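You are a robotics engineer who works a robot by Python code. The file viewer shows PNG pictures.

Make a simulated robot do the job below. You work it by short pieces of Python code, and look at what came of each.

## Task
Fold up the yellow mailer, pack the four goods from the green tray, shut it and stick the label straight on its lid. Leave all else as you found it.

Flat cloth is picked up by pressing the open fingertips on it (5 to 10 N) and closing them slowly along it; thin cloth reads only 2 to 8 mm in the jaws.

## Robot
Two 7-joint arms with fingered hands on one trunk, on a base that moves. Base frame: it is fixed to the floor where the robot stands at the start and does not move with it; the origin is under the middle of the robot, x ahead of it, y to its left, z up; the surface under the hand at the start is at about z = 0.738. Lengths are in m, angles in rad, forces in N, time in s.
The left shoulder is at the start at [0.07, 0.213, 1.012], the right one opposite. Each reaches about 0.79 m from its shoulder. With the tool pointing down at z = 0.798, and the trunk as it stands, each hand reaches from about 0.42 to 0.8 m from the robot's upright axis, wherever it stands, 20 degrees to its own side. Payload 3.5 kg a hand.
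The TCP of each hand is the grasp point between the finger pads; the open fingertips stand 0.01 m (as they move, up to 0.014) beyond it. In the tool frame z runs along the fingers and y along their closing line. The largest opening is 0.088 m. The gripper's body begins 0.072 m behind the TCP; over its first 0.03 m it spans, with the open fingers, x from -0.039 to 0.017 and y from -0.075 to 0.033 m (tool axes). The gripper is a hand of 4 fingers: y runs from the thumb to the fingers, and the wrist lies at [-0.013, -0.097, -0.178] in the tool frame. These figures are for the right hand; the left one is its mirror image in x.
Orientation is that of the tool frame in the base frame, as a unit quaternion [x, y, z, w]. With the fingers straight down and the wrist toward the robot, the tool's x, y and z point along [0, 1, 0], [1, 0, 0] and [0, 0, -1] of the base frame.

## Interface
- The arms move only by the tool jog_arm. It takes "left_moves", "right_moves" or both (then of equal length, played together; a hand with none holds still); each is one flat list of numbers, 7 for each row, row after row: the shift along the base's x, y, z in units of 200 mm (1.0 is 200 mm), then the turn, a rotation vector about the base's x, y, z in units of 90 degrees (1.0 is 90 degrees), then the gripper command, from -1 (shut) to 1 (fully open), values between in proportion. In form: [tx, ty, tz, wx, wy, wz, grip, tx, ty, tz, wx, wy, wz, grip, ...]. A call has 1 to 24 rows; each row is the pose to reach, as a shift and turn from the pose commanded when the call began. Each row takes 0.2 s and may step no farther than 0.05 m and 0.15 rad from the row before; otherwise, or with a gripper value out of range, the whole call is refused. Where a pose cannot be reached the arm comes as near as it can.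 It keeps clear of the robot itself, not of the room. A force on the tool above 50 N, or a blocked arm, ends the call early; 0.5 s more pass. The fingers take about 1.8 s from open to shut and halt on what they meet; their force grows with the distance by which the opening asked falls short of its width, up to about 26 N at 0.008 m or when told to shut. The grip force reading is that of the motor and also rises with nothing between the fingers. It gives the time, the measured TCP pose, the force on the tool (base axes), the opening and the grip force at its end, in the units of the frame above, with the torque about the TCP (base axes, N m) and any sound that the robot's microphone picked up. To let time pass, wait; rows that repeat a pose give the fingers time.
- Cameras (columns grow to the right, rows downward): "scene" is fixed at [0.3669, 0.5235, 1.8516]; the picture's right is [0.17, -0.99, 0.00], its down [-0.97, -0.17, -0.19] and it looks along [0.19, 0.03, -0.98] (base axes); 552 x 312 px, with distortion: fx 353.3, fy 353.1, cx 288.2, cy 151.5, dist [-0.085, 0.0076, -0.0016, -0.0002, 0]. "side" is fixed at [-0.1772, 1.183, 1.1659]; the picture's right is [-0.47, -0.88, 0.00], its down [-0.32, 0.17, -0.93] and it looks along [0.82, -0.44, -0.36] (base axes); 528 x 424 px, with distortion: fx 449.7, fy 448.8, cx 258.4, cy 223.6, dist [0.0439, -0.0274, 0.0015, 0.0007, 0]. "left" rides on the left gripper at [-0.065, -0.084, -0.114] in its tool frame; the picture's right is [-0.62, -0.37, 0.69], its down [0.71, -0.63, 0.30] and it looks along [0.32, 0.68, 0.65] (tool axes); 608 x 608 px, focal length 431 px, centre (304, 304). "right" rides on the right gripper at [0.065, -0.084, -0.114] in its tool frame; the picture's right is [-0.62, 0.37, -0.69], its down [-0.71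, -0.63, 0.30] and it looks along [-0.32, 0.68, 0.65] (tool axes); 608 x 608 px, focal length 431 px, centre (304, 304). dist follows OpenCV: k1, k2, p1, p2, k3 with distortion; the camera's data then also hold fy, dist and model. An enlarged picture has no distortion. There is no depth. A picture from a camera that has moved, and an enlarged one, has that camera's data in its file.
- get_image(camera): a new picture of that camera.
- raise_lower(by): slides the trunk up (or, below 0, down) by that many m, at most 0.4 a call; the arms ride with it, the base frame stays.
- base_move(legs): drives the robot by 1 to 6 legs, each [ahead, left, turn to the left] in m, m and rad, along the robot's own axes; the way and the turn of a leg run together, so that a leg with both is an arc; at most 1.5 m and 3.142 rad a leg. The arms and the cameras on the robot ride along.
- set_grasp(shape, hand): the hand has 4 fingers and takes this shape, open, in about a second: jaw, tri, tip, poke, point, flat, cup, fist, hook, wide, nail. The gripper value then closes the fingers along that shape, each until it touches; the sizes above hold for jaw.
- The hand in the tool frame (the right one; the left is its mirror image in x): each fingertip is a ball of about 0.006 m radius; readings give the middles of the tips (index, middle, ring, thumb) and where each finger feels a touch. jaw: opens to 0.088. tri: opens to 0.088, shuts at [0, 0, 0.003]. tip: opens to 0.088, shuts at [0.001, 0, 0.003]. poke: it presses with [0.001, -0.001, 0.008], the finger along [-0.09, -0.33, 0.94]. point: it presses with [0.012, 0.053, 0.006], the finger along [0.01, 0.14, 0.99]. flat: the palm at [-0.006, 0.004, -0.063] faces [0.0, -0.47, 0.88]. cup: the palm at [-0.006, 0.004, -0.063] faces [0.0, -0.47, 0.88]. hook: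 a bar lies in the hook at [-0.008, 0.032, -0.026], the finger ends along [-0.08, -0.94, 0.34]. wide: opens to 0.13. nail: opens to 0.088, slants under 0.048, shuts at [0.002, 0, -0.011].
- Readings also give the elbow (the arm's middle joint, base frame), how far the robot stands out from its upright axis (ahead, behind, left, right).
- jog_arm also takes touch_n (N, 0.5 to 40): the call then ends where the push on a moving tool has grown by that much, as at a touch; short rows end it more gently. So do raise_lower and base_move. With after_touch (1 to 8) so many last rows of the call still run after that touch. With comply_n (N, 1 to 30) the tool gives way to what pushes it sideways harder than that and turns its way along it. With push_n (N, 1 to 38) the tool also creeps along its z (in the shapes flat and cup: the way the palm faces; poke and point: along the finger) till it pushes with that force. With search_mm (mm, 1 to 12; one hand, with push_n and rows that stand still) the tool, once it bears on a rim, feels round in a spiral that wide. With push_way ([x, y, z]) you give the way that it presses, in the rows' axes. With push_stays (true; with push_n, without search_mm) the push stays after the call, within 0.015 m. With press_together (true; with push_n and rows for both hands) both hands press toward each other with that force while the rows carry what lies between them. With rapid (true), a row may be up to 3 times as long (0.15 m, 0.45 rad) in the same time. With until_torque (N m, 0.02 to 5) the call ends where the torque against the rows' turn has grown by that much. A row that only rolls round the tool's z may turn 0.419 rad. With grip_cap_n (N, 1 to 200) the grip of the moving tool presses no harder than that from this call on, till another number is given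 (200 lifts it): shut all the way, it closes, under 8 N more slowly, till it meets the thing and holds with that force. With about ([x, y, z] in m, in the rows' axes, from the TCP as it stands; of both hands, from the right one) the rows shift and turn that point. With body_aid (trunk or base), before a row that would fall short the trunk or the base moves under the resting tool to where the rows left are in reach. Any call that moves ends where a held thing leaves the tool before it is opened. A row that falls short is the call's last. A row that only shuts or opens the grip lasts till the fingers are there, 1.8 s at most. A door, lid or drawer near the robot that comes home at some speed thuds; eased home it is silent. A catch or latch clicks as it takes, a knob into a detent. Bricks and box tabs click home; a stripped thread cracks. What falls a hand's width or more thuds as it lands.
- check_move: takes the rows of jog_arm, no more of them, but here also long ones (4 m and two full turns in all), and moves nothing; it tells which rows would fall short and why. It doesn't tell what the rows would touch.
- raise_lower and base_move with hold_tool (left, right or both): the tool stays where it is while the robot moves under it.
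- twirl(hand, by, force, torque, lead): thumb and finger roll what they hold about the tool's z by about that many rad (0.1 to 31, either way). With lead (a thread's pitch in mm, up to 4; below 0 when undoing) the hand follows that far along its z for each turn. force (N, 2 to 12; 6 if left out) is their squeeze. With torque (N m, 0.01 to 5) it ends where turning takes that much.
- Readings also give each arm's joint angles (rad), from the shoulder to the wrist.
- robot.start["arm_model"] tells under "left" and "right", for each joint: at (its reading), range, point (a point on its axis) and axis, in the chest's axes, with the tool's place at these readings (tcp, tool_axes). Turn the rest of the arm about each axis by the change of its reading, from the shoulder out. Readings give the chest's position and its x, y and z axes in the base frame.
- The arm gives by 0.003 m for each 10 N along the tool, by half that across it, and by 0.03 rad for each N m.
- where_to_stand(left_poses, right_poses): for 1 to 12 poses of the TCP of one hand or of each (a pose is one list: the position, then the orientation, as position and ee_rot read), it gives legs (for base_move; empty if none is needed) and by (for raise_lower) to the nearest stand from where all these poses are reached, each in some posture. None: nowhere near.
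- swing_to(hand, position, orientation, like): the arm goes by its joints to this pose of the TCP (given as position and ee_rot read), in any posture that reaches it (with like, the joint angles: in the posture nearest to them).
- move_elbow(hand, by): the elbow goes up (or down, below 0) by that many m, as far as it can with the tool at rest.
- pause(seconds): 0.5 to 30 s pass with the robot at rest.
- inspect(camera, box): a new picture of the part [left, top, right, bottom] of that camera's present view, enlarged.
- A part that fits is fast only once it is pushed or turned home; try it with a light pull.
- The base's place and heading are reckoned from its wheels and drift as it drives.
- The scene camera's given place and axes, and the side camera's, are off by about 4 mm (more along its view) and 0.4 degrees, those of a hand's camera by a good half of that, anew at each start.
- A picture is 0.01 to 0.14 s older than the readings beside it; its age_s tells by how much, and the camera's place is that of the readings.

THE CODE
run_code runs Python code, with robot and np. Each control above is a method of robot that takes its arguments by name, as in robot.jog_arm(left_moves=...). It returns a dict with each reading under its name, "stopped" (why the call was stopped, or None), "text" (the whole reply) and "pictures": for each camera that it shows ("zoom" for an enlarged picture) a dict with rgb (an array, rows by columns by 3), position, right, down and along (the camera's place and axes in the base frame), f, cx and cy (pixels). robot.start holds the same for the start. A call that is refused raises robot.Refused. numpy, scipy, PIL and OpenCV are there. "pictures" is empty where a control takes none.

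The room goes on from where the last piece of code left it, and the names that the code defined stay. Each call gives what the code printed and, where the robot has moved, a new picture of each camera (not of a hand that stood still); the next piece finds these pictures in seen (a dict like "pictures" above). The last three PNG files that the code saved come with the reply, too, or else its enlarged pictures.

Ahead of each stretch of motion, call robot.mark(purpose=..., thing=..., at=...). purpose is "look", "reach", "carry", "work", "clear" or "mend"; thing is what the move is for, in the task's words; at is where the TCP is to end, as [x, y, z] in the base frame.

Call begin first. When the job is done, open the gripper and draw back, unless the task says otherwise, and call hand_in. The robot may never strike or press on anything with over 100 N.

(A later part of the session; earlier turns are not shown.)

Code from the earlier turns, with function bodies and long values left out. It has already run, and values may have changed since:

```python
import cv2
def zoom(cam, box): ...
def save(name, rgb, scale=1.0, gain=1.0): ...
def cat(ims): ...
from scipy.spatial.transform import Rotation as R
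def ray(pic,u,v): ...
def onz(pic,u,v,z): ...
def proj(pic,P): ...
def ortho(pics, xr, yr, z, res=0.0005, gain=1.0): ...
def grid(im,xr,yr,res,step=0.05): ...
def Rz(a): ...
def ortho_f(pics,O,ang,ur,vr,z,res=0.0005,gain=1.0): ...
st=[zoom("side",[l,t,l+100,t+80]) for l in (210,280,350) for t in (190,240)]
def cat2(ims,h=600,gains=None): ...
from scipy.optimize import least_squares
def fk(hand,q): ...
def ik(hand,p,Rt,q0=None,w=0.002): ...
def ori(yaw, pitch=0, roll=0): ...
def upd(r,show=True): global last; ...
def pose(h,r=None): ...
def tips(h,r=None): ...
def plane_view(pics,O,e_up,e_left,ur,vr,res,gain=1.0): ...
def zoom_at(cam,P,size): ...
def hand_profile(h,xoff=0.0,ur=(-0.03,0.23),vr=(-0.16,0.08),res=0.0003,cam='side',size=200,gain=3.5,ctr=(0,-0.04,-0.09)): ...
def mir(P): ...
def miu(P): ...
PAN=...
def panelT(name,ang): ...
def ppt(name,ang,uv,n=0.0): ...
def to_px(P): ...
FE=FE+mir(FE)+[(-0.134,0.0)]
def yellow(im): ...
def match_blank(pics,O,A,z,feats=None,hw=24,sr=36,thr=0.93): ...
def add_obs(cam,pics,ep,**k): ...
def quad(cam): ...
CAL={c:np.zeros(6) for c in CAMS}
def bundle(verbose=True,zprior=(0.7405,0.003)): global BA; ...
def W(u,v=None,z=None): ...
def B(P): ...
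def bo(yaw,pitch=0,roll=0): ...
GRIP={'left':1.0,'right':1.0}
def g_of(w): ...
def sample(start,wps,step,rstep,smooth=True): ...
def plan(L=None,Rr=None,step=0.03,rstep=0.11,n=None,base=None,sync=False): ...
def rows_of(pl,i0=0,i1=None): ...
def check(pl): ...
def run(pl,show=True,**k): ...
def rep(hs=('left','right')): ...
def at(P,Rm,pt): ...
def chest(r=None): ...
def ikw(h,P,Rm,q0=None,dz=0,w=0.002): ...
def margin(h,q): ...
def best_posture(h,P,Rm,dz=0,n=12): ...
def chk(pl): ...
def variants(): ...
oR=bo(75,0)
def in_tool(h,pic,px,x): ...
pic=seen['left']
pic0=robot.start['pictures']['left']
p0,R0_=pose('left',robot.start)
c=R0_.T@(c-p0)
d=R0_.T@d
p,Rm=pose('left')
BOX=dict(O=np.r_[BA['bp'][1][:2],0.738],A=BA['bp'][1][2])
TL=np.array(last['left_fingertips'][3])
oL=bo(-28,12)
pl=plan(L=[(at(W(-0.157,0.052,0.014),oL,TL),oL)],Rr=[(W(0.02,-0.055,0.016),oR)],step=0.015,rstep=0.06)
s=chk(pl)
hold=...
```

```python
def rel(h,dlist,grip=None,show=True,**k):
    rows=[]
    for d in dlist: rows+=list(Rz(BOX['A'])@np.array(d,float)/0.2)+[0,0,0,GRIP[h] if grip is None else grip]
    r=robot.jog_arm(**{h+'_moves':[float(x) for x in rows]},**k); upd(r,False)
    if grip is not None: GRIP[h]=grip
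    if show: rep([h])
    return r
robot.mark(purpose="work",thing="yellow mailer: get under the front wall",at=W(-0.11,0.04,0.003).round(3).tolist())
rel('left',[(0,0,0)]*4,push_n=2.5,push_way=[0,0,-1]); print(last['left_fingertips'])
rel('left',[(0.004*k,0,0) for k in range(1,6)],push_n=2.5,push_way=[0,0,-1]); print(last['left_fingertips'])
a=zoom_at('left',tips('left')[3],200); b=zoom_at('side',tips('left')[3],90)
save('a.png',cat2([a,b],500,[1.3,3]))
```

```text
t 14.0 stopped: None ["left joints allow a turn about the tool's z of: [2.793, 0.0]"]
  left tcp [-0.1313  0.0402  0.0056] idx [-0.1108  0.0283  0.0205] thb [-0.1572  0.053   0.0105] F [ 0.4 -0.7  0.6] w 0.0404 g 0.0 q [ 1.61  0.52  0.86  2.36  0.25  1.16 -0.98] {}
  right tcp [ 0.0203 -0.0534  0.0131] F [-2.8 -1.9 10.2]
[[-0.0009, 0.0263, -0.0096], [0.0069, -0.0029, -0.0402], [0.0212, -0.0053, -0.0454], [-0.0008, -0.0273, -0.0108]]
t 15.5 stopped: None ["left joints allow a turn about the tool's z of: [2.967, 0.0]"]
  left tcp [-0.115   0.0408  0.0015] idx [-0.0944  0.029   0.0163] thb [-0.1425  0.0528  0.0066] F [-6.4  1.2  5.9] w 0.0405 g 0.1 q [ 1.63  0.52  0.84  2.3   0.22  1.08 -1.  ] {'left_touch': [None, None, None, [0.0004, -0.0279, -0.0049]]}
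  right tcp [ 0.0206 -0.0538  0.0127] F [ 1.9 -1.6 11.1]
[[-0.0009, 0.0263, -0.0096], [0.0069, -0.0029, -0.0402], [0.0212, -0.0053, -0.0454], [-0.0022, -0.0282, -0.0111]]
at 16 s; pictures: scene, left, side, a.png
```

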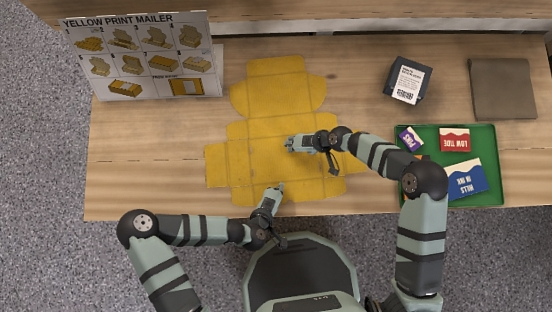

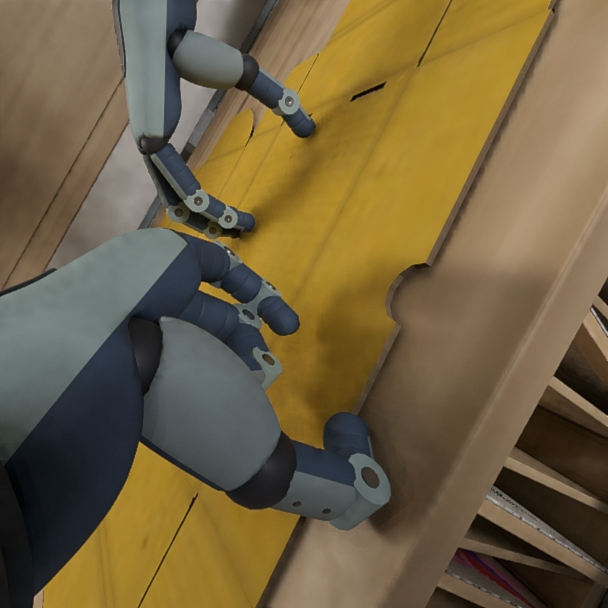

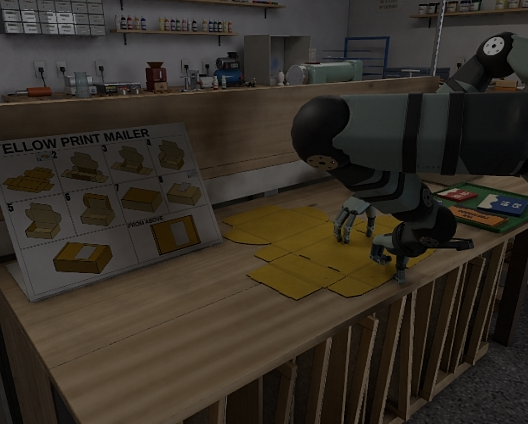

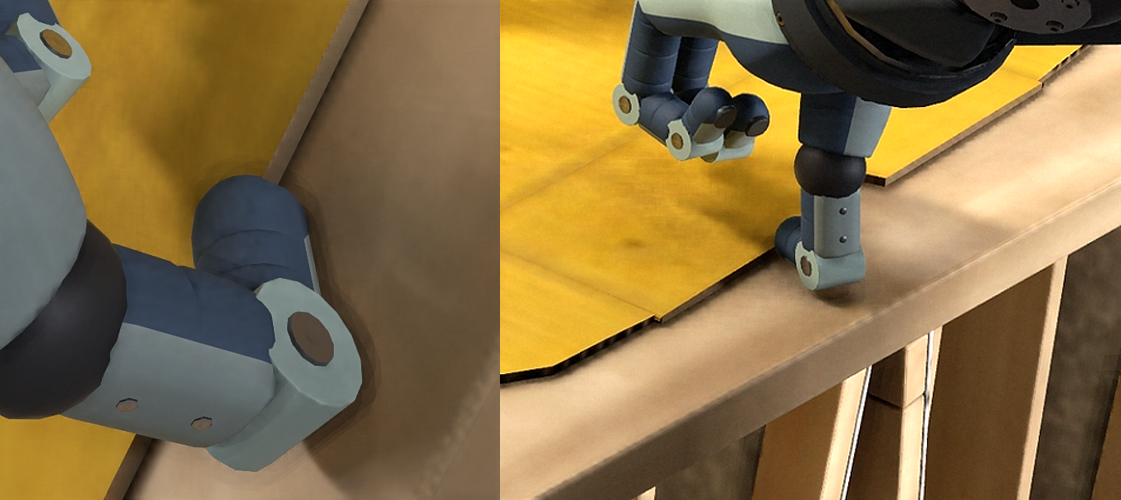

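```python
def fix(pic,cam):
    C=np.array([pic['right'],pic['down'],pic['along']]).T; cal=CAL[cam]
    p=np.array(pic['position'])+C@cal[:3]; C=C@R.from_rotvec(cal[3:]).as_matrix()
    if cam in('scene','side'):
        b0,b1=BA['bp'][0],BA['bp'][1]; Rr=Rz(b1[2]-b0[2]); p=Rr@(p-np.r_[b0[:2],0])+np.r_[b1[:2],0]; C=Rr@C
    return dict(pic,position=p,right=C[:,0],down=C[:,1],along=C[:,2])
def Z(cam,box): return fix(zoom(cam,[int(b) for b in box]),cam)
def scene_tiles(): return [Z("scene",[l,t,l+92,t+52]) for l in (195,280) for t in (45,88,131,170)]
def locate_flat(feats=None,setbox=True,thr=0.88,guess=None):
    global BOX
    T=scene_tiles(); O,A=(BOX['O'][:2].copy(),BOX['A']) if guess is None else guess
    for it in range(3):
        o=match_blank(T,O,A,BA['z'],feats=feats,thr=thr if it else 0.8)
        F=np.array([a['f'] for a in o])*BA['s']; Q=np.array([a['f']+a['off'] for a in o])
        s=least_squares(lambda x:(F@Rz(x[2])[:2,:2].T+x[:2]-Q).ravel()/0.0005,np.zeros(3),loss='cauchy',x_scale=0.01)
        O=O+Rz(A)[:2,:2]@s.x[:2]; A=A+s.x[2]
    print('blank',O.round(4),np.degrees(A).round(2),'n',len(o),'res',np.median(np.abs(s.fun)*0.5).round(2),'moved',B(np.r_[O,0.738])[:2],np.degrees(A-BOX['A']).round(2))
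    if setbox: BOX=dict(O=np.r_[O,0.738],A=A)
    return T
T=locate_flat(); print(B(tips('left')[3]))
def overlay(pic,ang,names=None,scale=1.0,gain=1.0,col=(255,0,0),n=0.0011):
    im=np.clip(pic['rgb']*float(gain),0,255).astype(np.uint8)
    if scale!=1: im=cv2.resize(im,None,fx=scale,fy=scale,interpolation=cv2.INTER_CUBIC)
    im=np.ascontiguousarray(im)
    for k in (names or PAN):
        P=W(ppt(k,ang,PAN[k][3],n)*BA['s']+[0,0,0.0011])
        if ((P-pic['position'])@pic['along']).min()<0.02: continue
        uv=(proj(pic,P)+0.5)*scale-0.5
        cv2.polylines(im,[np.round(np.clip(uv,-1e4,1e4)*16).astype(np.int32)],True,col,1,cv2.LINE_AA,4)
    return im
save('a.png',overlay(Z('left',[230,200,530,608]),{}))
```

```text
blank [0.5485 0.5642] 16.51 n 30 res 0.21 moved [0.0065 0.0017] -1.09
[-0.1499  0.0483  0.0066]
at 16 s; pictures: a.png
```

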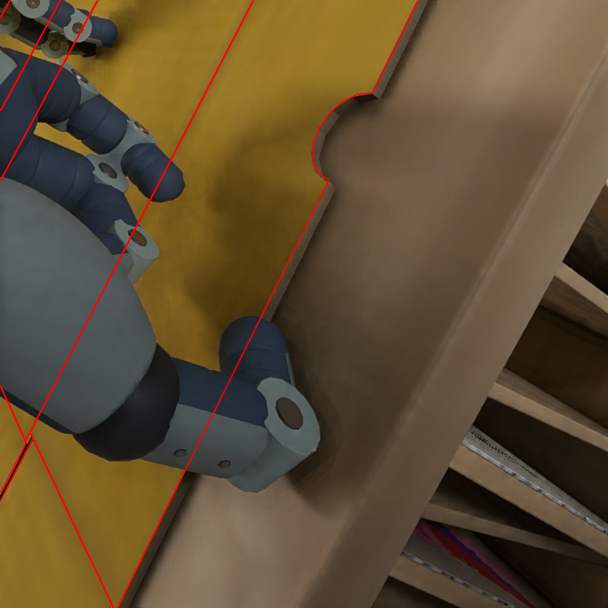

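```python
robot.mark(purpose="work",thing="yellow mailer: lift the front wall's edge",at=W(-0.12,0.036,0.012).round(3).tolist())
hold('right',18,n=3)
U=Rz(BOX['A'])@np.array([1,0,0.])
rel('left',[(0,0,0.002),(0,0,0.004),(0,0,0.006),(0,0,0.008)],push_n=6,push_way=U.tolist()); print(last['left_fingertips'])
save('a.png',cat2([overlay(Z('left',[230,260,490,560]),{}),zoom_at('side',tips('left')[3],90)],500,[1.2,3]))
```

```text
t 16.6 stopped: None ["right joints allow a turn about the tool's z of: [2.618, -1.571]"]
  left tcp [-0.1221  0.0366  0.001 ] F [-6.2  0.9  2.5]
  right tcp [ 0.0159 -0.0542  0.0119] idx [ 0.0181 -0.0233  0.009 ] thb [ 0.0091 -0.0821  0.0097] F [ 1.2  1.3 16.7] w 0.0501 g 0.8 q [ 1.93  0.22  0.39  1.52 -0.21 -0.3  -1.31] {'right_touch': [[0.0078, 0.0328, 0.0083], [-0.0072, 0.0343, 0.01], None, [0.0035, -0.032, 0.0086]]}
t 18.1 stopped: None ["left joints allow a turn about the tool's z of: [2.967, 0.0]"]
  left tcp [-0.1167  0.0381  0.0076] idx [-0.0959  0.0266  0.0225] thb [-0.1433  0.0499  0.0138] F [-0.4 -0.2  0.3] w 0.0413 g 0.0 q [ 1.64  0.52  0.87  2.3   0.29  1.08 -0.94] {}
  right tcp [ 0.0166 -0.0529  0.0133] F [-0.6  2.4 18.1]
[[-0.0009, 0.0263, -0.0096], [0.0069, -0.0029, -0.0402], [0.0212, -0.0053, -0.0454], [-0.0013, -0.0271, -0.0122]]
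at 18 s; pictures: scene, right, left, side, a.png
```

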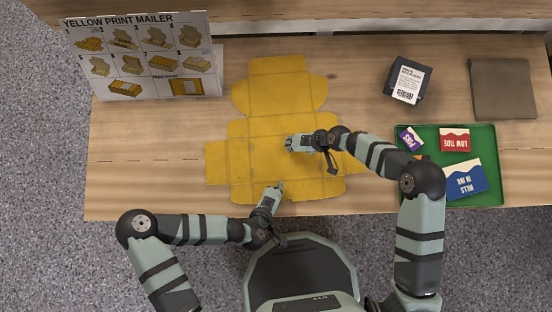

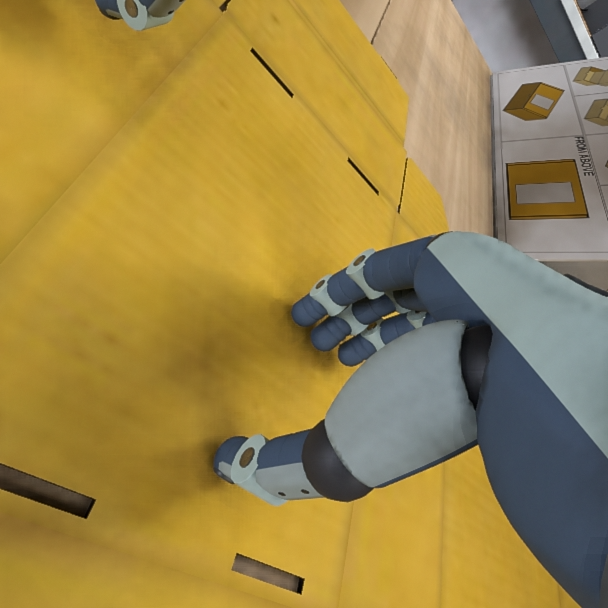

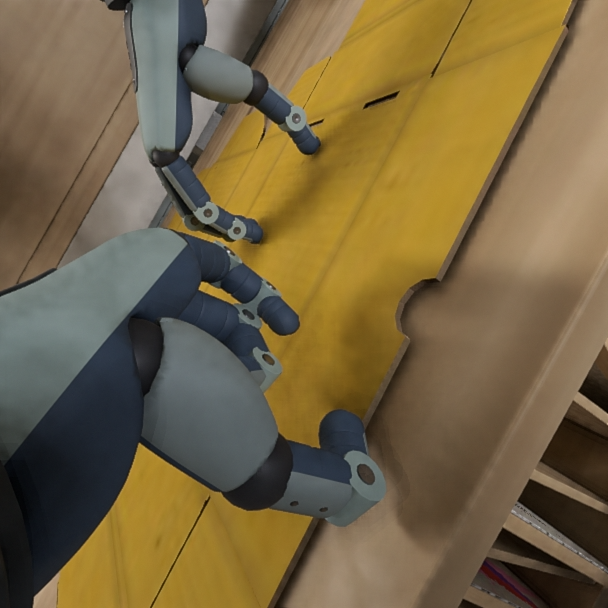

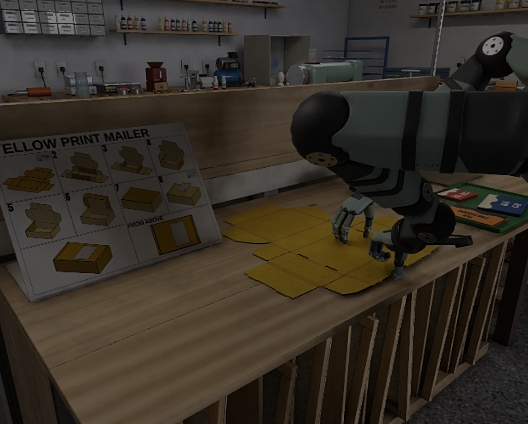

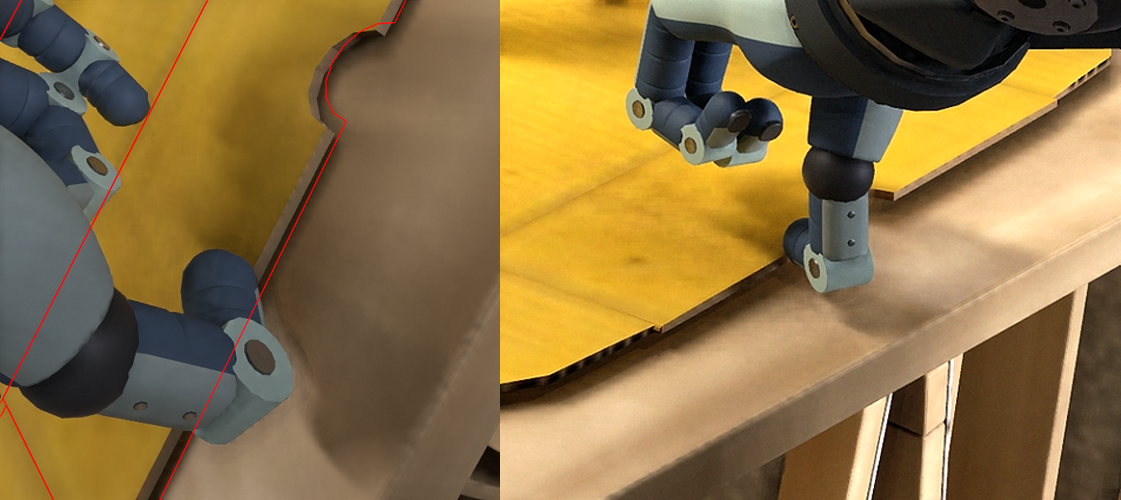

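```python
FE_NF=[f for f in FE if f[0]>-0.08]
T=locate_flat(FE_NF); print(B(tips('left')[3]))
a=Z('left',[330,180,530,380]); b=Z('side',[300,245,400,325]); c=Z('right',[0,0,240,240])
def ov2(pic,angs,names,gain=1.0,scale=1.0):
    cols=[(255,0,0),(0,160,255),(0,255,0),(255,0,255)]; p=dict(pic); g=gain
    for i,a in enumerate(angs):
        p['rgb']=overlay(p,a,names,gain=g,col=cols[i]); g=1
    return p['rgb']
save('a.png',cat2([ov2(x,[{},{'front':3},{'front':6}],['front','eFL','eFR'],g) for x,g in ((a,1.2),(b,3))],650))
```

```text
blank [0.5515 0.5648] 15.36 n 26 res 0.18 moved [ 0.003  -0.0002] -1.15
[-0.1473  0.0471  0.0138]
at 18 s; pictures: a.png
```

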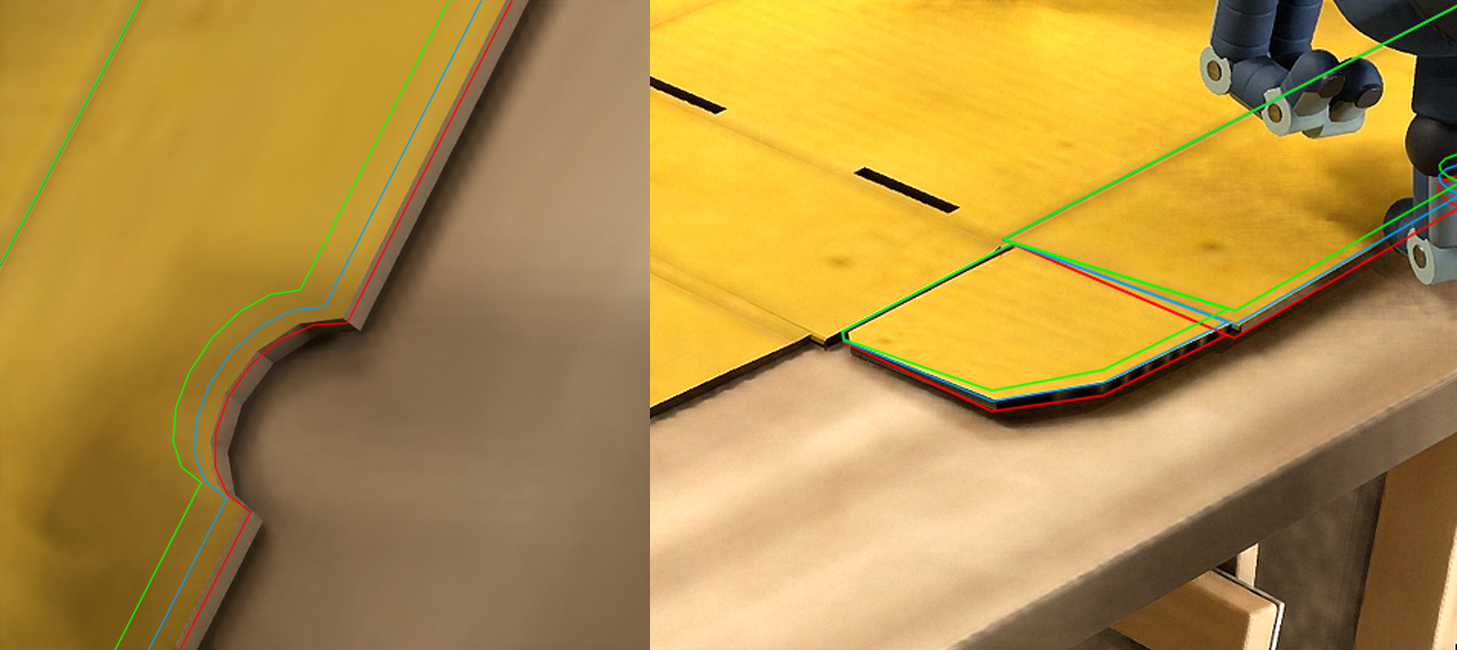

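```python
keep=dict(BOX); BOX=dict(O=np.r_[BA['bp'][1][:2],0.738],A=BA['bp'][1][2])
f0=ov2(fix(st[3],'side'),[{},{'front':3}],['front','eFL','eFR','oL'],3); BOX=keep
b=Z('side',[280,240,380,320]); f1=ov2(b,[{},{'front':3}],['front','eFL','eFR','oL'],3)
c=Z('right',[0,0,608,608]); f2=ov2(c,[{},{'front':3}],['front','eFL','eFR','oL','base','oR','back'],1)
d=Z('left',[400,0,608,208]); f3=ov2(d,[{},{'front':3}],['front','eFL','eFR','oR','iR'],1)
save('a.png',np.vstack([cv2.resize(cat2([f0,f1],500),(1240,500)),cv2.resize(cat2([f2,f3],620),(1240,620))]))
```

```text
at 18 s; pictures: a.png
```

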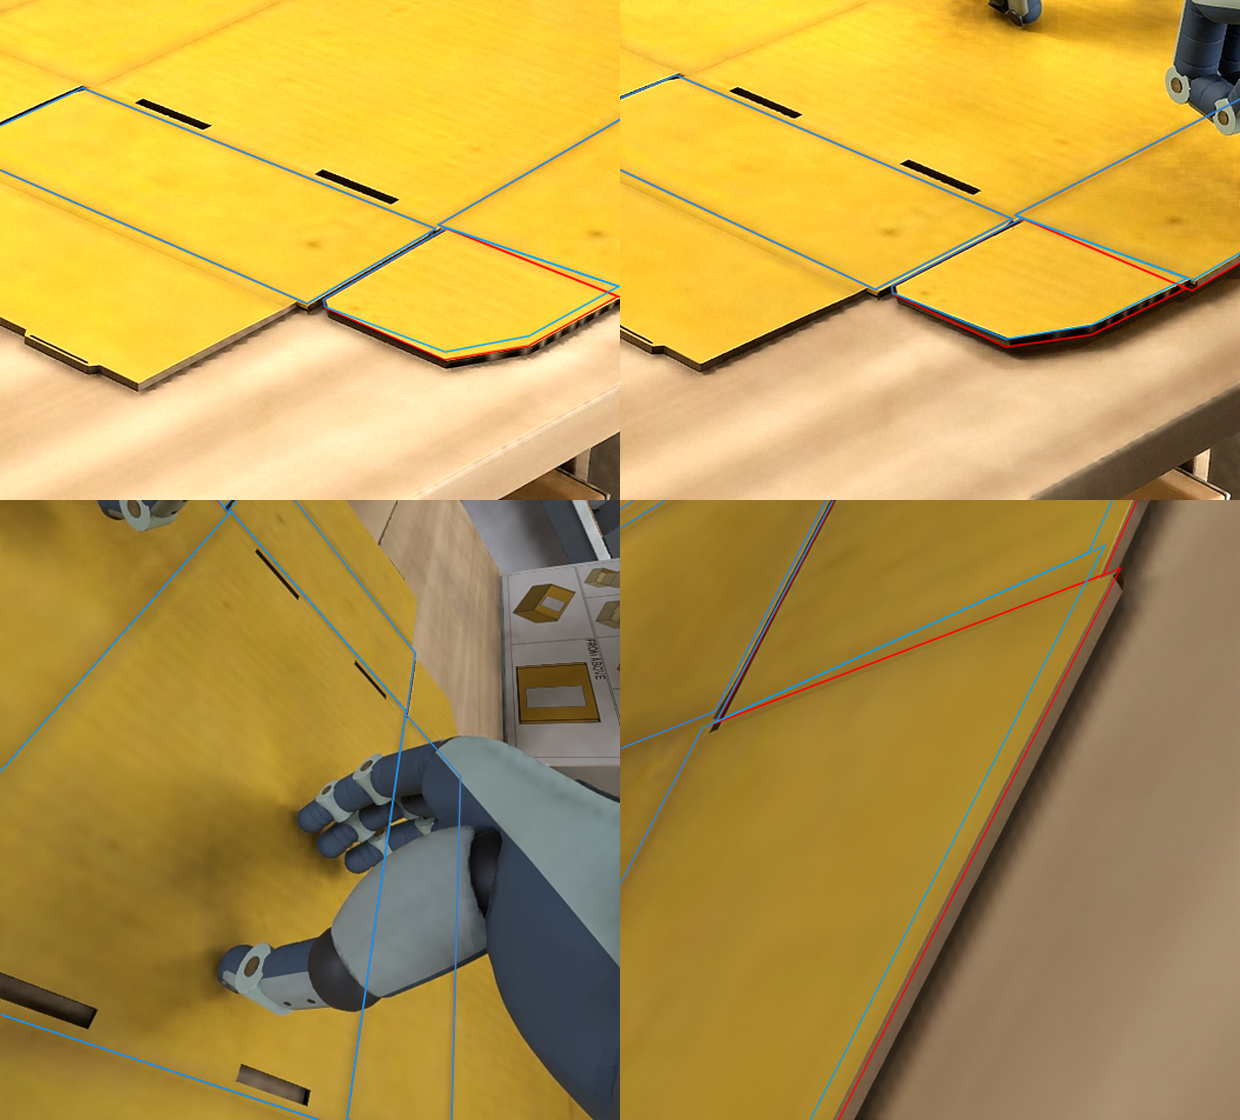

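```python
robot.mark(purpose="work",thing="yellow mailer: get under the front wall",at=W(-0.118,0.034,0.001).round(3).tolist())
oL=pose('left')[1]; TL=np.array(last['left_fingertips'][3])
def tw(u,v,z,o=None,pt=None,g=None):
    o=oL if o is None else o; return (at(W(u,v,z),o,TL if pt is None else pt),o,g)
run(plan(L=[tw(-0.156,0.047,0.012),tw(-0.158,0.047,0.0062),tw(-0.157,0.047,0.0058)],step=0.006))
rel('left',[(0.003*k,0,0) for k in range(1,6)],touch_n=2.0); print(last['left_fingertips'])
save('a.png',cat2([overlay(Z('left',[230,260,490,560]),{'front':3},['front']),zoom_at('side',tips('left')[3],90)],500,[1.2,3]))
```

```text
t 19.8 stopped: None ["left joints allow a turn about the tool's z of: [2.793, 0.0]"]
  left tcp [-0.1307  0.034   0.0018] idx [-0.1097  0.0229  0.0167] thb [-0.1574  0.0454  0.0081] F [-0.1  0.5  0.8] w 0.0405 g 0.1 q [ 1.62  0.51  0.83  2.31  0.21  1.11 -1.  ] {}
  right tcp [ 0.0146 -0.0524  0.0133] F [ 0.6  1.8 18.8]
t 21.3 stopped: stopped in row 5 (left hand): the force on the tool changed by as much as was asked; the commanded pose now lies on the row's line, as far along as the tool got ["left joints allow a turn about the tool's z of: [2.967, 0.0]", "stopped in row 5 (left hand): the force on the tool changed by as much as was asked; the commanded pose now lies on the row's line, as far along as the tool got"]
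  left tcp [-0.1217  0.0334  0.0004] idx [-0.1007  0.0223  0.0153] thb [-0.1472  0.0447  0.0055] F [-1.6  0.1  0.9] w 0.0405 g 0.0 q [ 1.63  0.51  0.84  2.29  0.22  1.08 -0.98] {'left_touch': [None, None, None, [0.0026, -0.0258, -0.0045]]}
  right tcp [ 0.0146 -0.0525  0.0133] F [ 1.7  3.4 17.2]
[[-0.0009, 0.0263, -0.0096], [0.0069, -0.0029, -0.0402], [0.0212, -0.0053, -0.0454], [-0.0009, -0.0262, -0.0108]]
at 21 s; pictures: scene, left, side, a.png
```

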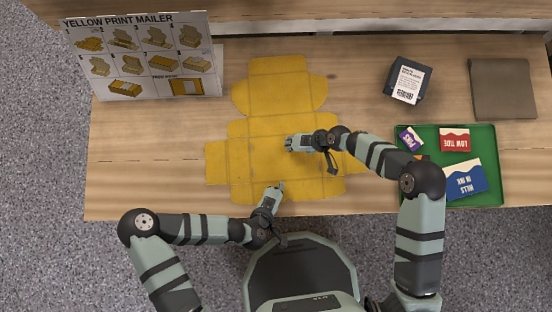

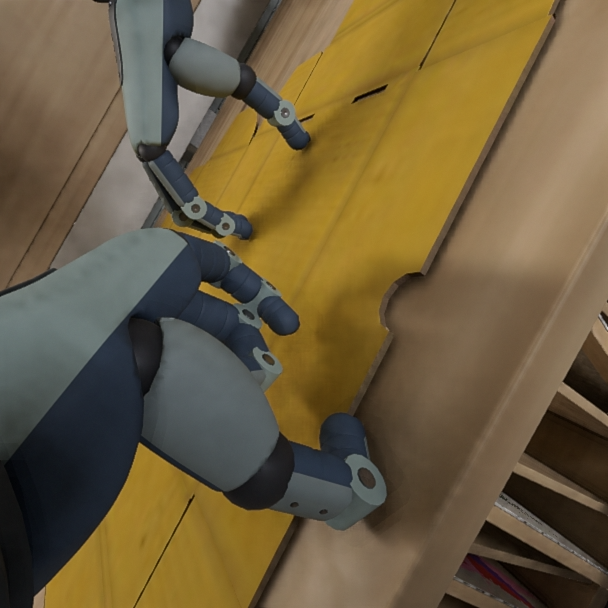

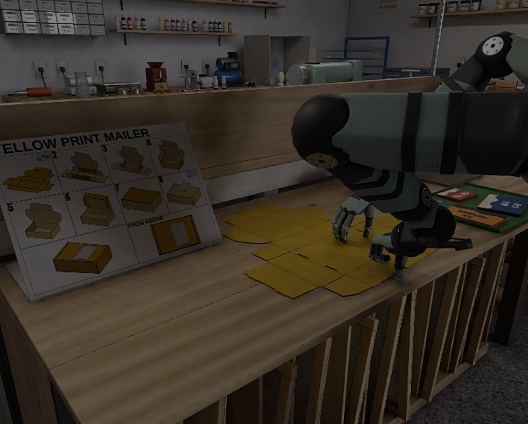

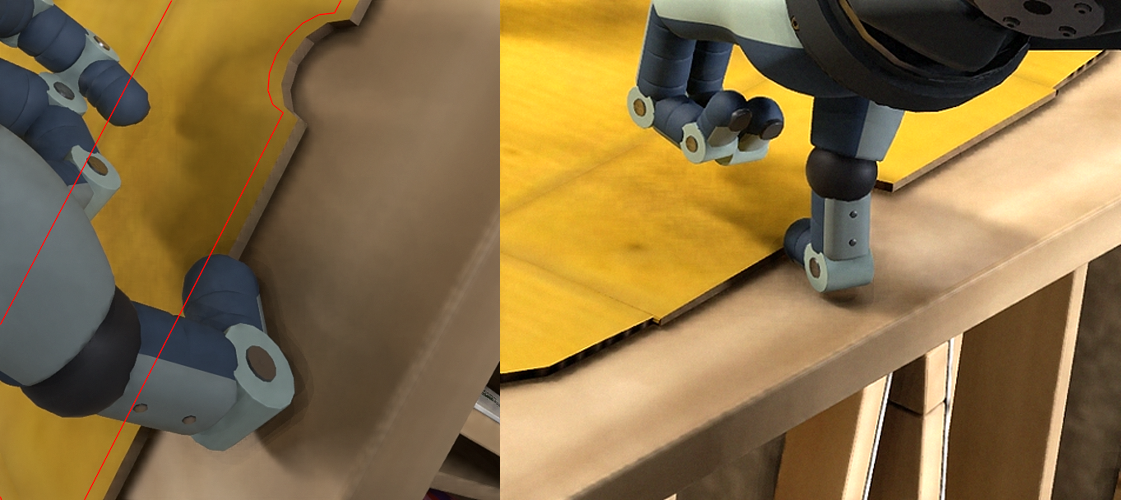

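```python
robot.mark(purpose="work",thing="yellow mailer: lift the front wall's edge",at=W(-0.118,0.034,0.008).round(3).tolist())
def snap():
    return cat2([overlay(Z('left',[290,290,450,470]),{},['front']),overlay(Z('side',[345,255,415,311]),{},['front','eFL'],gain=3)],420,[1.2,1])
s0=snap()
rel('left',[(0.002,0,0.0),(0.003,0,0.002),(0.0035,0,0.004)]); print(last['left_fingertips'][3])
s1=snap()
save('a.png',np.vstack([s0,s1]))
```

```text
t 22.3 stopped: None ["left joints allow a turn about the tool's z of: [2.967, 0.0]"]
  left tcp [-0.1208  0.0339  0.0037] idx [-0.0998  0.0228  0.0185] thb [-0.1479  0.0455  0.0083] F [-3.8  0.1 -1.5] w 0.0406 g 0.1 q [ 1.64  0.51  0.85  2.29  0.26  1.07 -0.96] {'left_touch': [None, None, None, [0.0013, -0.0237, -0.0041]]}
  right tcp [ 0.0147 -0.0526  0.0133] F [ 2.1  2.8 18. ]
[-0.0013, -0.0279, -0.0106]
at 22 s; pictures: scene, side, a.png
```

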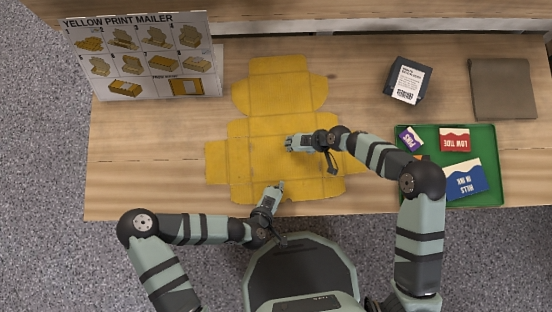

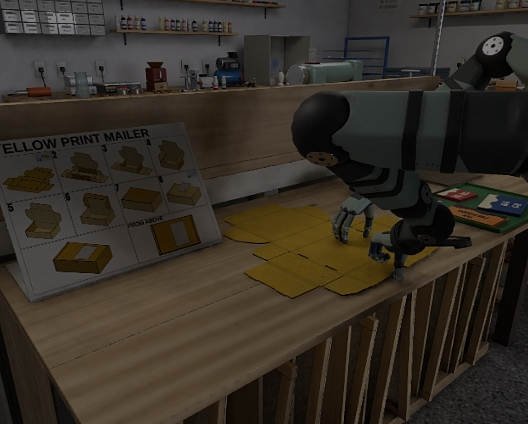

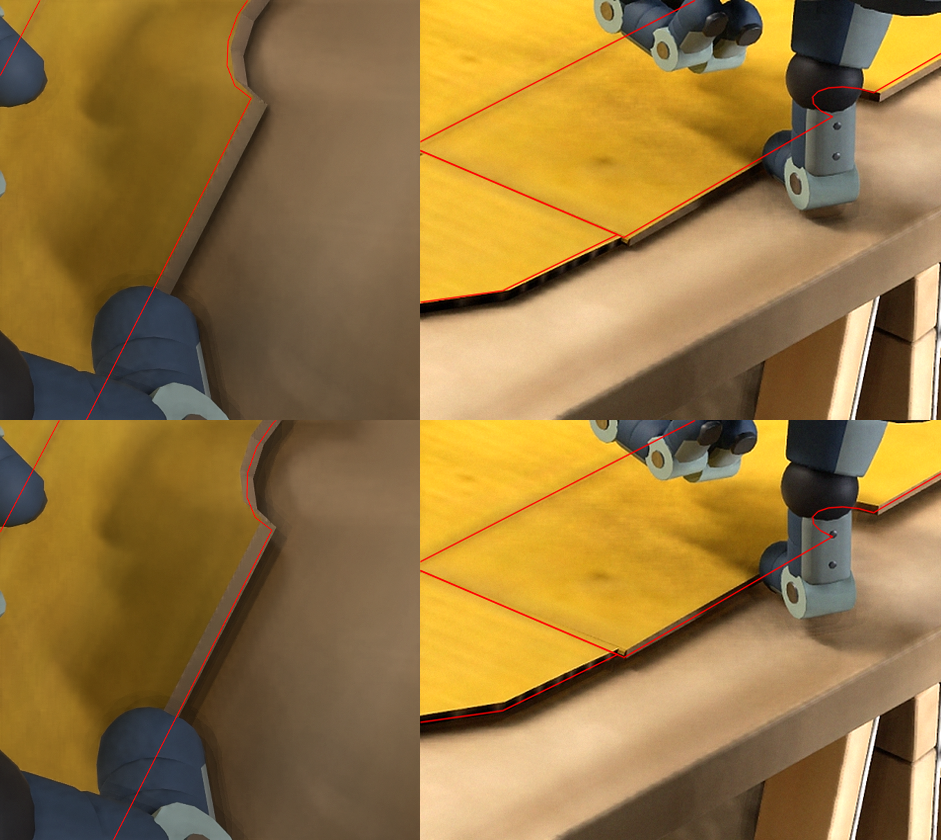

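```python
robot.mark(purpose="work",thing="yellow mailer: fold the front wall up",at=W(-0.105,0.034,0.042).round(3).tolist())
Rr_=0.0677; a0=np.radians(2)
d=[(Rr_*(np.cos(a0)-np.cos(a))+0.0015*min(1,k+0.5),0,Rr_*(np.sin(a)-np.sin(a0))) for k,a in enumerate(np.radians([5,9,14,20,27,35,35,35,35]))]
rel('left',d); print(last['left_fingertips'][3], np.array(last['left_mean force'])@Rz(BOX['A']))
save('a.png',cat2([ov2(Z('left',[200,100,608,508]),[{'front':35}],['front']),ov2(Z('side',[290,220,430,332]),[{'front':35}],['front','eFL','base'],gain=3)],500))
```

```text
t 24.2 stopped: None ["left joints allow a turn about the tool's z of: [0.0, 0.0]"]
  left tcp [-0.1054  0.0332  0.0407] idx [-0.0844  0.0221  0.0556] thb [-0.1311  0.0456  0.0462] F [ 0.3  0.1 -0.5] w 0.0403 g 0.0 q [ 1.76  0.5   0.96  2.32  0.57  0.98 -0.67] {}
  right tcp [ 0.0149 -0.0526  0.0133] F [ 2.9  2.6 17.5]
[0.0001, -0.0268, -0.0113] [-0.0456  0.0229  0.31  ]
at 24 s; pictures: scene, left, side, a.png
```

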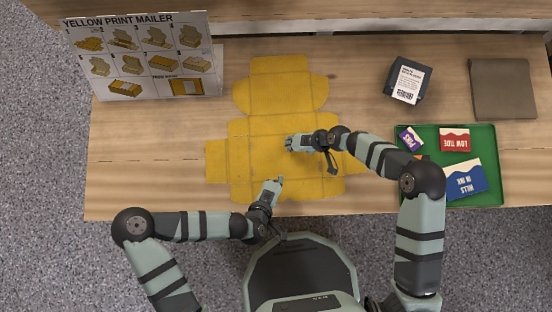

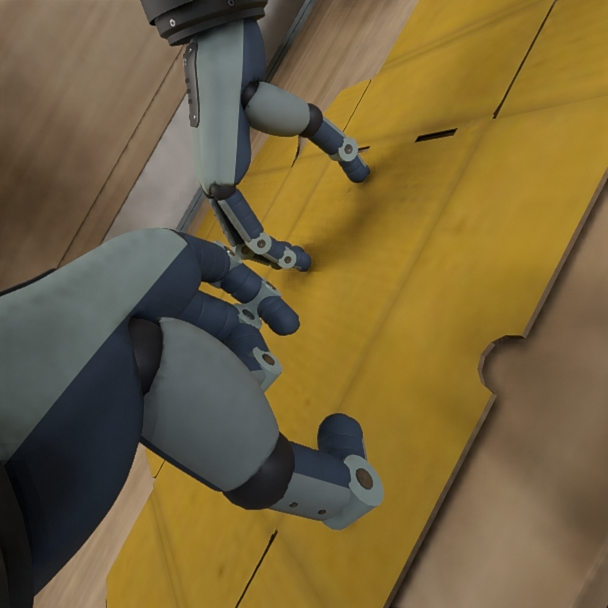

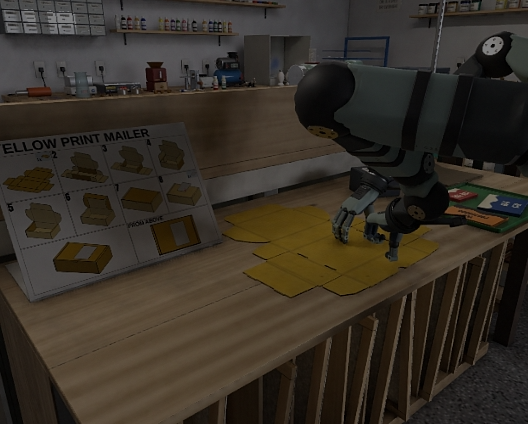

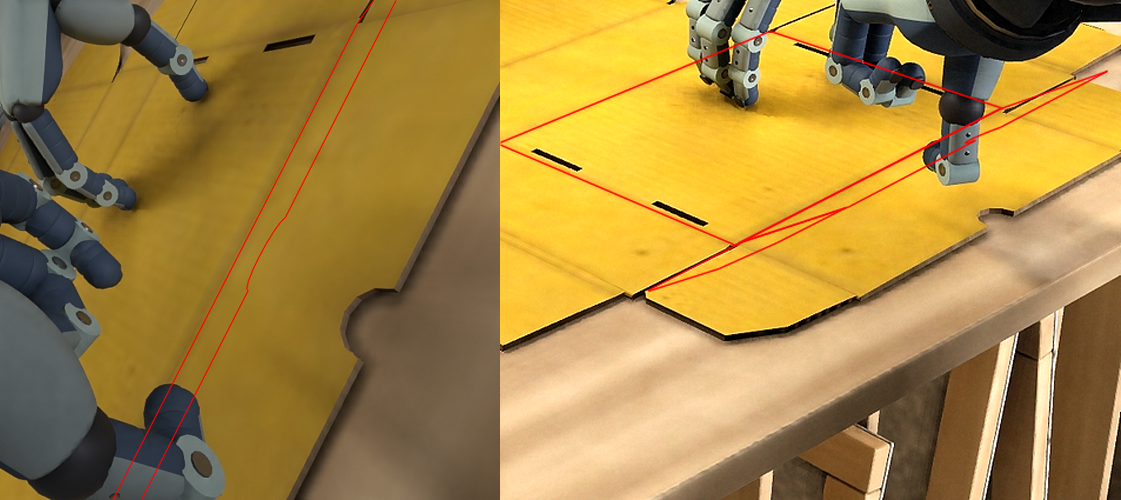

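```python
T=locate_flat(FE_NF)
s0=ov2(Z('side',[300,255,390,327]),[{},{'front':3},{'front':6}],['front','eFL'],gain=3)
robot.mark(purpose="mend",thing="yellow mailer: get under the front wall again",at=W(-0.122,0.034,0.004).round(3).tolist())
oL=bo(-30,22); TL=np.array(last['left_fingertips'][3])
pl=plan(L=[tw(-0.156,0.047,0.025),tw(-0.160,0.047,0.009)],step=0.012); print(chk(pl)); run(pl)
rel('left',[(0,0,-0.002*k) for k in range(1,5)],touch_n=1.5)
save('a.png',s0)
```

```text
blank [0.5534 0.5649] 14.58 n 27 res 0.21 moved [ 0.0019 -0.0004] -0.78
N=4 every row is in reach
t 25.5 stopped: None ["left joints allow a turn about the tool's z of: [2.793, -0.175]"]
  left tcp [-0.1336  0.0326  0.0093] idx [-0.1161  0.0214  0.028 ] thb [-0.1588  0.0472  0.0098] F [-0.4  0.4 -0.3] w 0.0403 g 0.1 q [ 1.3   0.69  0.78  2.33 -0.82  0.96 -2.18] {}
  right tcp [ 0.0136 -0.0518  0.0133] F [ 1.9  1.8 18. ]
t 26.7 stopped: stopped in row 3 (left hand): the force on the tool changed by as much as was asked; the commanded pose now lies on the row's line, as far along as the tool got ["left joints allow a turn about the tool's z of: [2.793, -0.175]", "stopped in row 3 (left hand): the force on the tool changed by as much as was asked; the commanded pose now lies on the row's line, as far along as the tool got"]
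  left tcp [-0.1349  0.0318  0.0071] idx [-0.1173  0.0206  0.0258] thb [-0.161   0.0458  0.0075] F [0.  0.8 0.7] w 0.0404 g 0.0 q [ 1.29  0.68  0.78  2.32 -0.83  0.96 -2.18] {'left_touch': [None, None, None, [0.0009, -0.0462, -0.0109]]}
  right tcp [ 0.0136 -0.0518  0.0133] F [ 2.5  2.5 17.8]
at 27 s; pictures: scene, left, side, a.png
```

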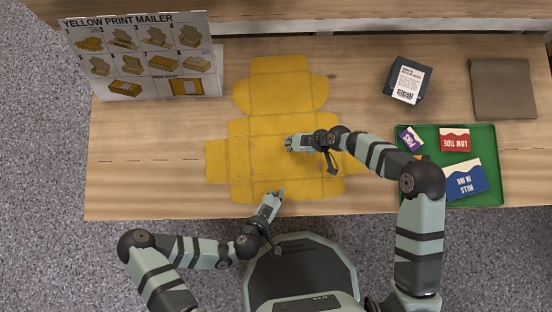

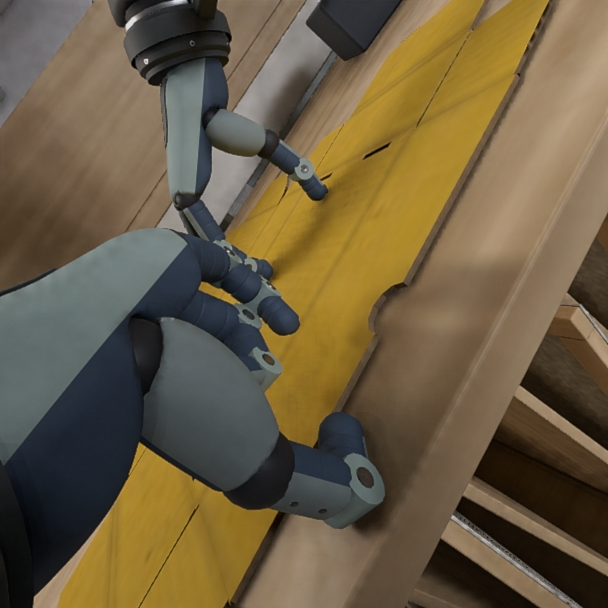

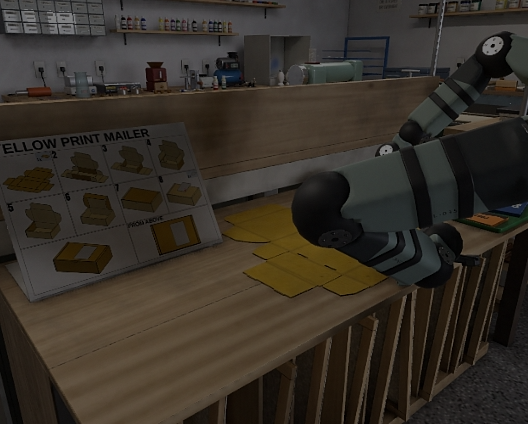

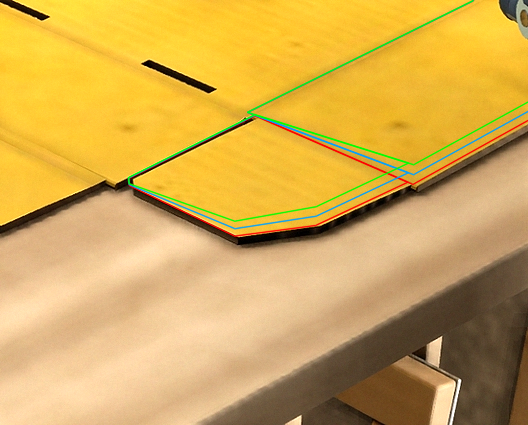

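```python
T=[Z("scene",[l,170,l+110,232]) for l in (120,210,300,380)]
ur_=(-0.26,-0.05); vr_=(-0.45,0.45)
im=grid(ortho_f(T,BOX['O'],BOX['A'],ur_,vr_,0.7375,res=0.00075),ur_,vr_,0.00075); save('a.png',im)
rb=np.array(last['robot x, y, heading']); print('robot in box frame',B(np.r_[rb[:2],0]),np.degrees(rb[2]-BOX['A']))
U=Rz(BOX['A'])@np.array([1,0,0.])
p,Rm=pose('right')
for d in (0.08,0.10,0.12): print(d,*best_posture('right',p+U*d,Rm))
```

```text
robot in box frame [-0.5169 -0.0287 -0.738 ] 3.8661832353376218
0.08 [ 1.68  0.23  0.77  1.    0.18 -0.61 -1.57] 0.0 (np.float64(0.64), 2) [-0.14 -0.27  0.34]
0.1 [ 1.62  0.17  0.76  0.82  0.17 -0.72 -1.57] 0.0 (np.float64(0.57), 2) [-0.14 -0.25  0.33]
0.12 [ 1.55  0.08  0.66  0.56  0.04 -0.86 -1.46] 0.0 (np.float64(0.48), 2) [-0.14 -0.22  0.3 ]
at 27 s; pictures: a.png
```

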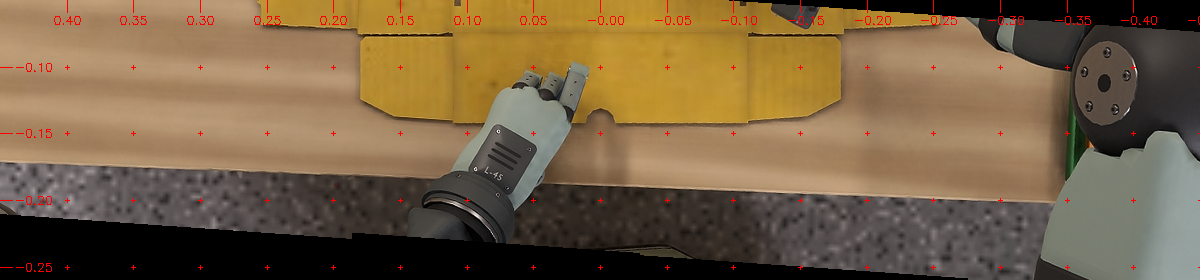

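```python
EDGE_P=W(-0.1886,0,0); EDGE_A=BOX['A']-np.radians(2.17)
robot.mark(purpose="reach",thing="yellow mailer: make room to slide it over the bench edge",at=(pose('left')[0]-0.10*np.array([np.cos(0.322),np.sin(0.322),0])).round(3).tolist())
hold('right',9,n=2)
r=robot.base_move(legs=[[-0.10,0.0,0.0]],hold_tool="right"); upd(r,False); rep(); print(r['robot x, y, heading'])
```

```text
t 27.4 stopped: None ["right joints allow a turn about the tool's z of: [2.618, -1.745]"]
  left tcp [-0.1347  0.032   0.0067] F [-1.  -0.2 -0.2]
  right tcp [ 0.0132 -0.0535  0.0137] idx [ 0.0153 -0.0186  0.01  ] thb [ 0.007  -0.0843  0.0111] F [2.5 2.9 9.5] w 0.0562 g 0.9 q [ 1.94  0.22  0.38  1.53 -0.21 -0.29 -1.31] {'right_touch': [None, [-0.0072, 0.0346, 0.0098], None, [0.0036, -0.0357, 0.0102]]}
t 30.3 stopped: None []
  left tcp [-0.2315  0.0265  0.0068] idx [-0.2139  0.0154  0.0255] thb [-0.257   0.0413  0.0076] F [-0.8 -0.1  0.3] w 0.0406 g 0.0 q [ 1.29  0.68  0.78  2.32 -0.84  0.96 -2.19] {}
  right tcp [ 0.0156 -0.0516  0.013 ] idx [ 0.0176 -0.0168  0.0093] thb [ 0.0079 -0.0838  0.0106] F [ 0.3 -0.1  9.4] w 0.0587 g 0.3 q [ 1.68  0.11  0.45  0.84 -0.22 -0.69 -1.23] {'right_touch': [None, [-0.0074, 0.0362, 0.0095], None, [0.0042, -0.0385, 0.0099]]}
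[-0.0322, 0.3753, 0.322]
at 30 s; pictures: scene, right, left, side
```

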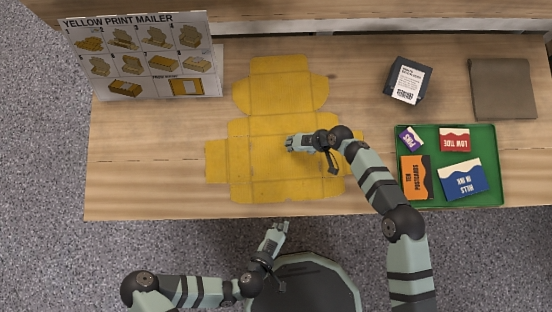

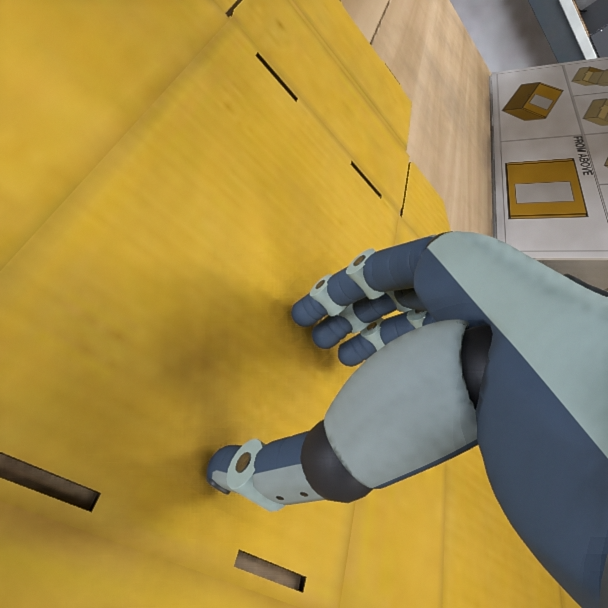

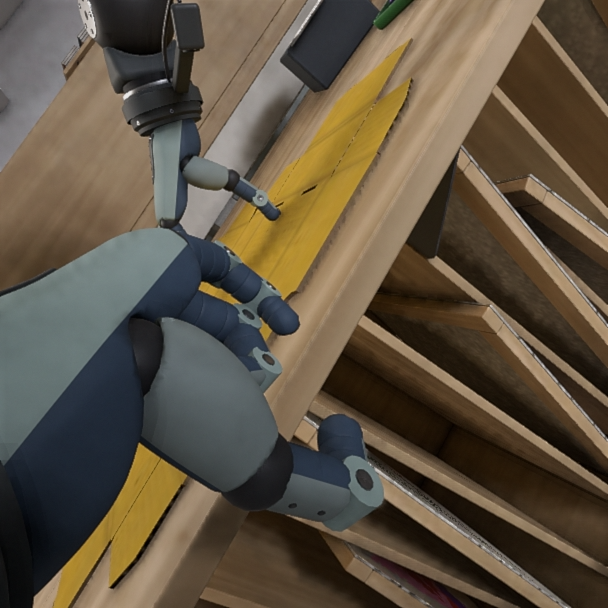

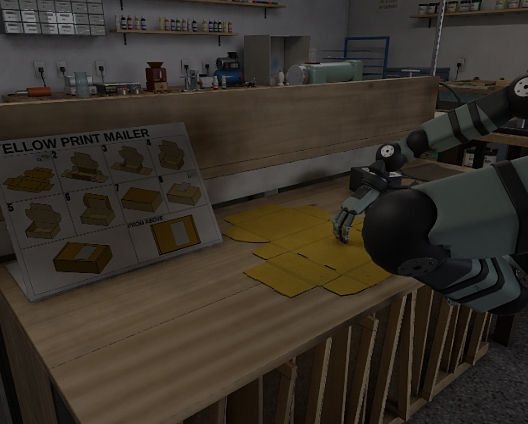

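```python
oL=bo(-35,28); TL=np.array(last['left_fingertips'][3])
pl=plan(L=[tw(-0.283,0.035,-0.012)],step=0.015,rstep=0.06); s=chk(pl); print(s)
if 'short' not in s:
    robot.mark(purpose="reach",thing="yellow mailer's front wall",at=pl['left']['P'][-1].round(3).tolist())
    run(pl)
    p,Rm=pose('right'); tgt=p-0.06*U
    robot.mark(purpose="work",thing="yellow mailer: slide it over the bench edge",at=(p-0.143*U).round(3).tolist())
    run(plan(Rr=[(tgt,Rz(np.radians(-1))@Rm)],step=0.012),push_n=8,push_way=[0,0,-1],push_stays=True)
    g=(BOX['O'][:2]-0.06*U[:2],BOX['A']-np.radians(0.5))
    try: locate_flat(setbox=False,guess=g)
    except Exception as e: print('no match',e)
    save('a.png',np.zeros((8,8,3)))
```

```text
N=3 every row is in reach
t 31.4 stopped: None ["left joints allow a turn about the tool's z of: [2.618, -0.524]"]
  left tcp [-0.2611  0.0183 -0.0106] idx [-0.2463  0.0068  0.0102] thb [-0.2849  0.0354 -0.013 ] F [-0.2 -0.6 -0.6] w 0.0406 g 0.1 q [ 1.11  0.68  0.73  2.29 -1.11  0.72 -2.5 ] {}
  right tcp [ 0.0156 -0.0514  0.0129] F [0.5 1.1 9.5]
t 32.8 stopped: None ["right joints allow a turn about the tool's z of: [2.269, -0.873]"]
  left tcp [-0.2607  0.0184 -0.0108] F [-0.4 -0.4 -0.4]
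  right tcp [-0.0437 -0.0529  0.0128] idx [-0.0408 -0.0181  0.0093] thb [-0.0513 -0.0867  0.0097] F [ 2.3 -0.1  8.2] w 0.0593 g 0.6 q [ 1.87  0.17  0.39  1.31 -0.23 -0.4  -1.25] {'right_touch': [None, [-0.007, 0.0373, 0.0101], None, [0.0025, -0.0398, 0.0087]]}
no match matmul: Input operand 1 has a mismatch in its core dimension 0, with gufunc signature (n?,k),(k,m?)->(n?,m?) (size 2 is different from 0)
at 33 s; pictures: scene, right, left, side, a.png
```

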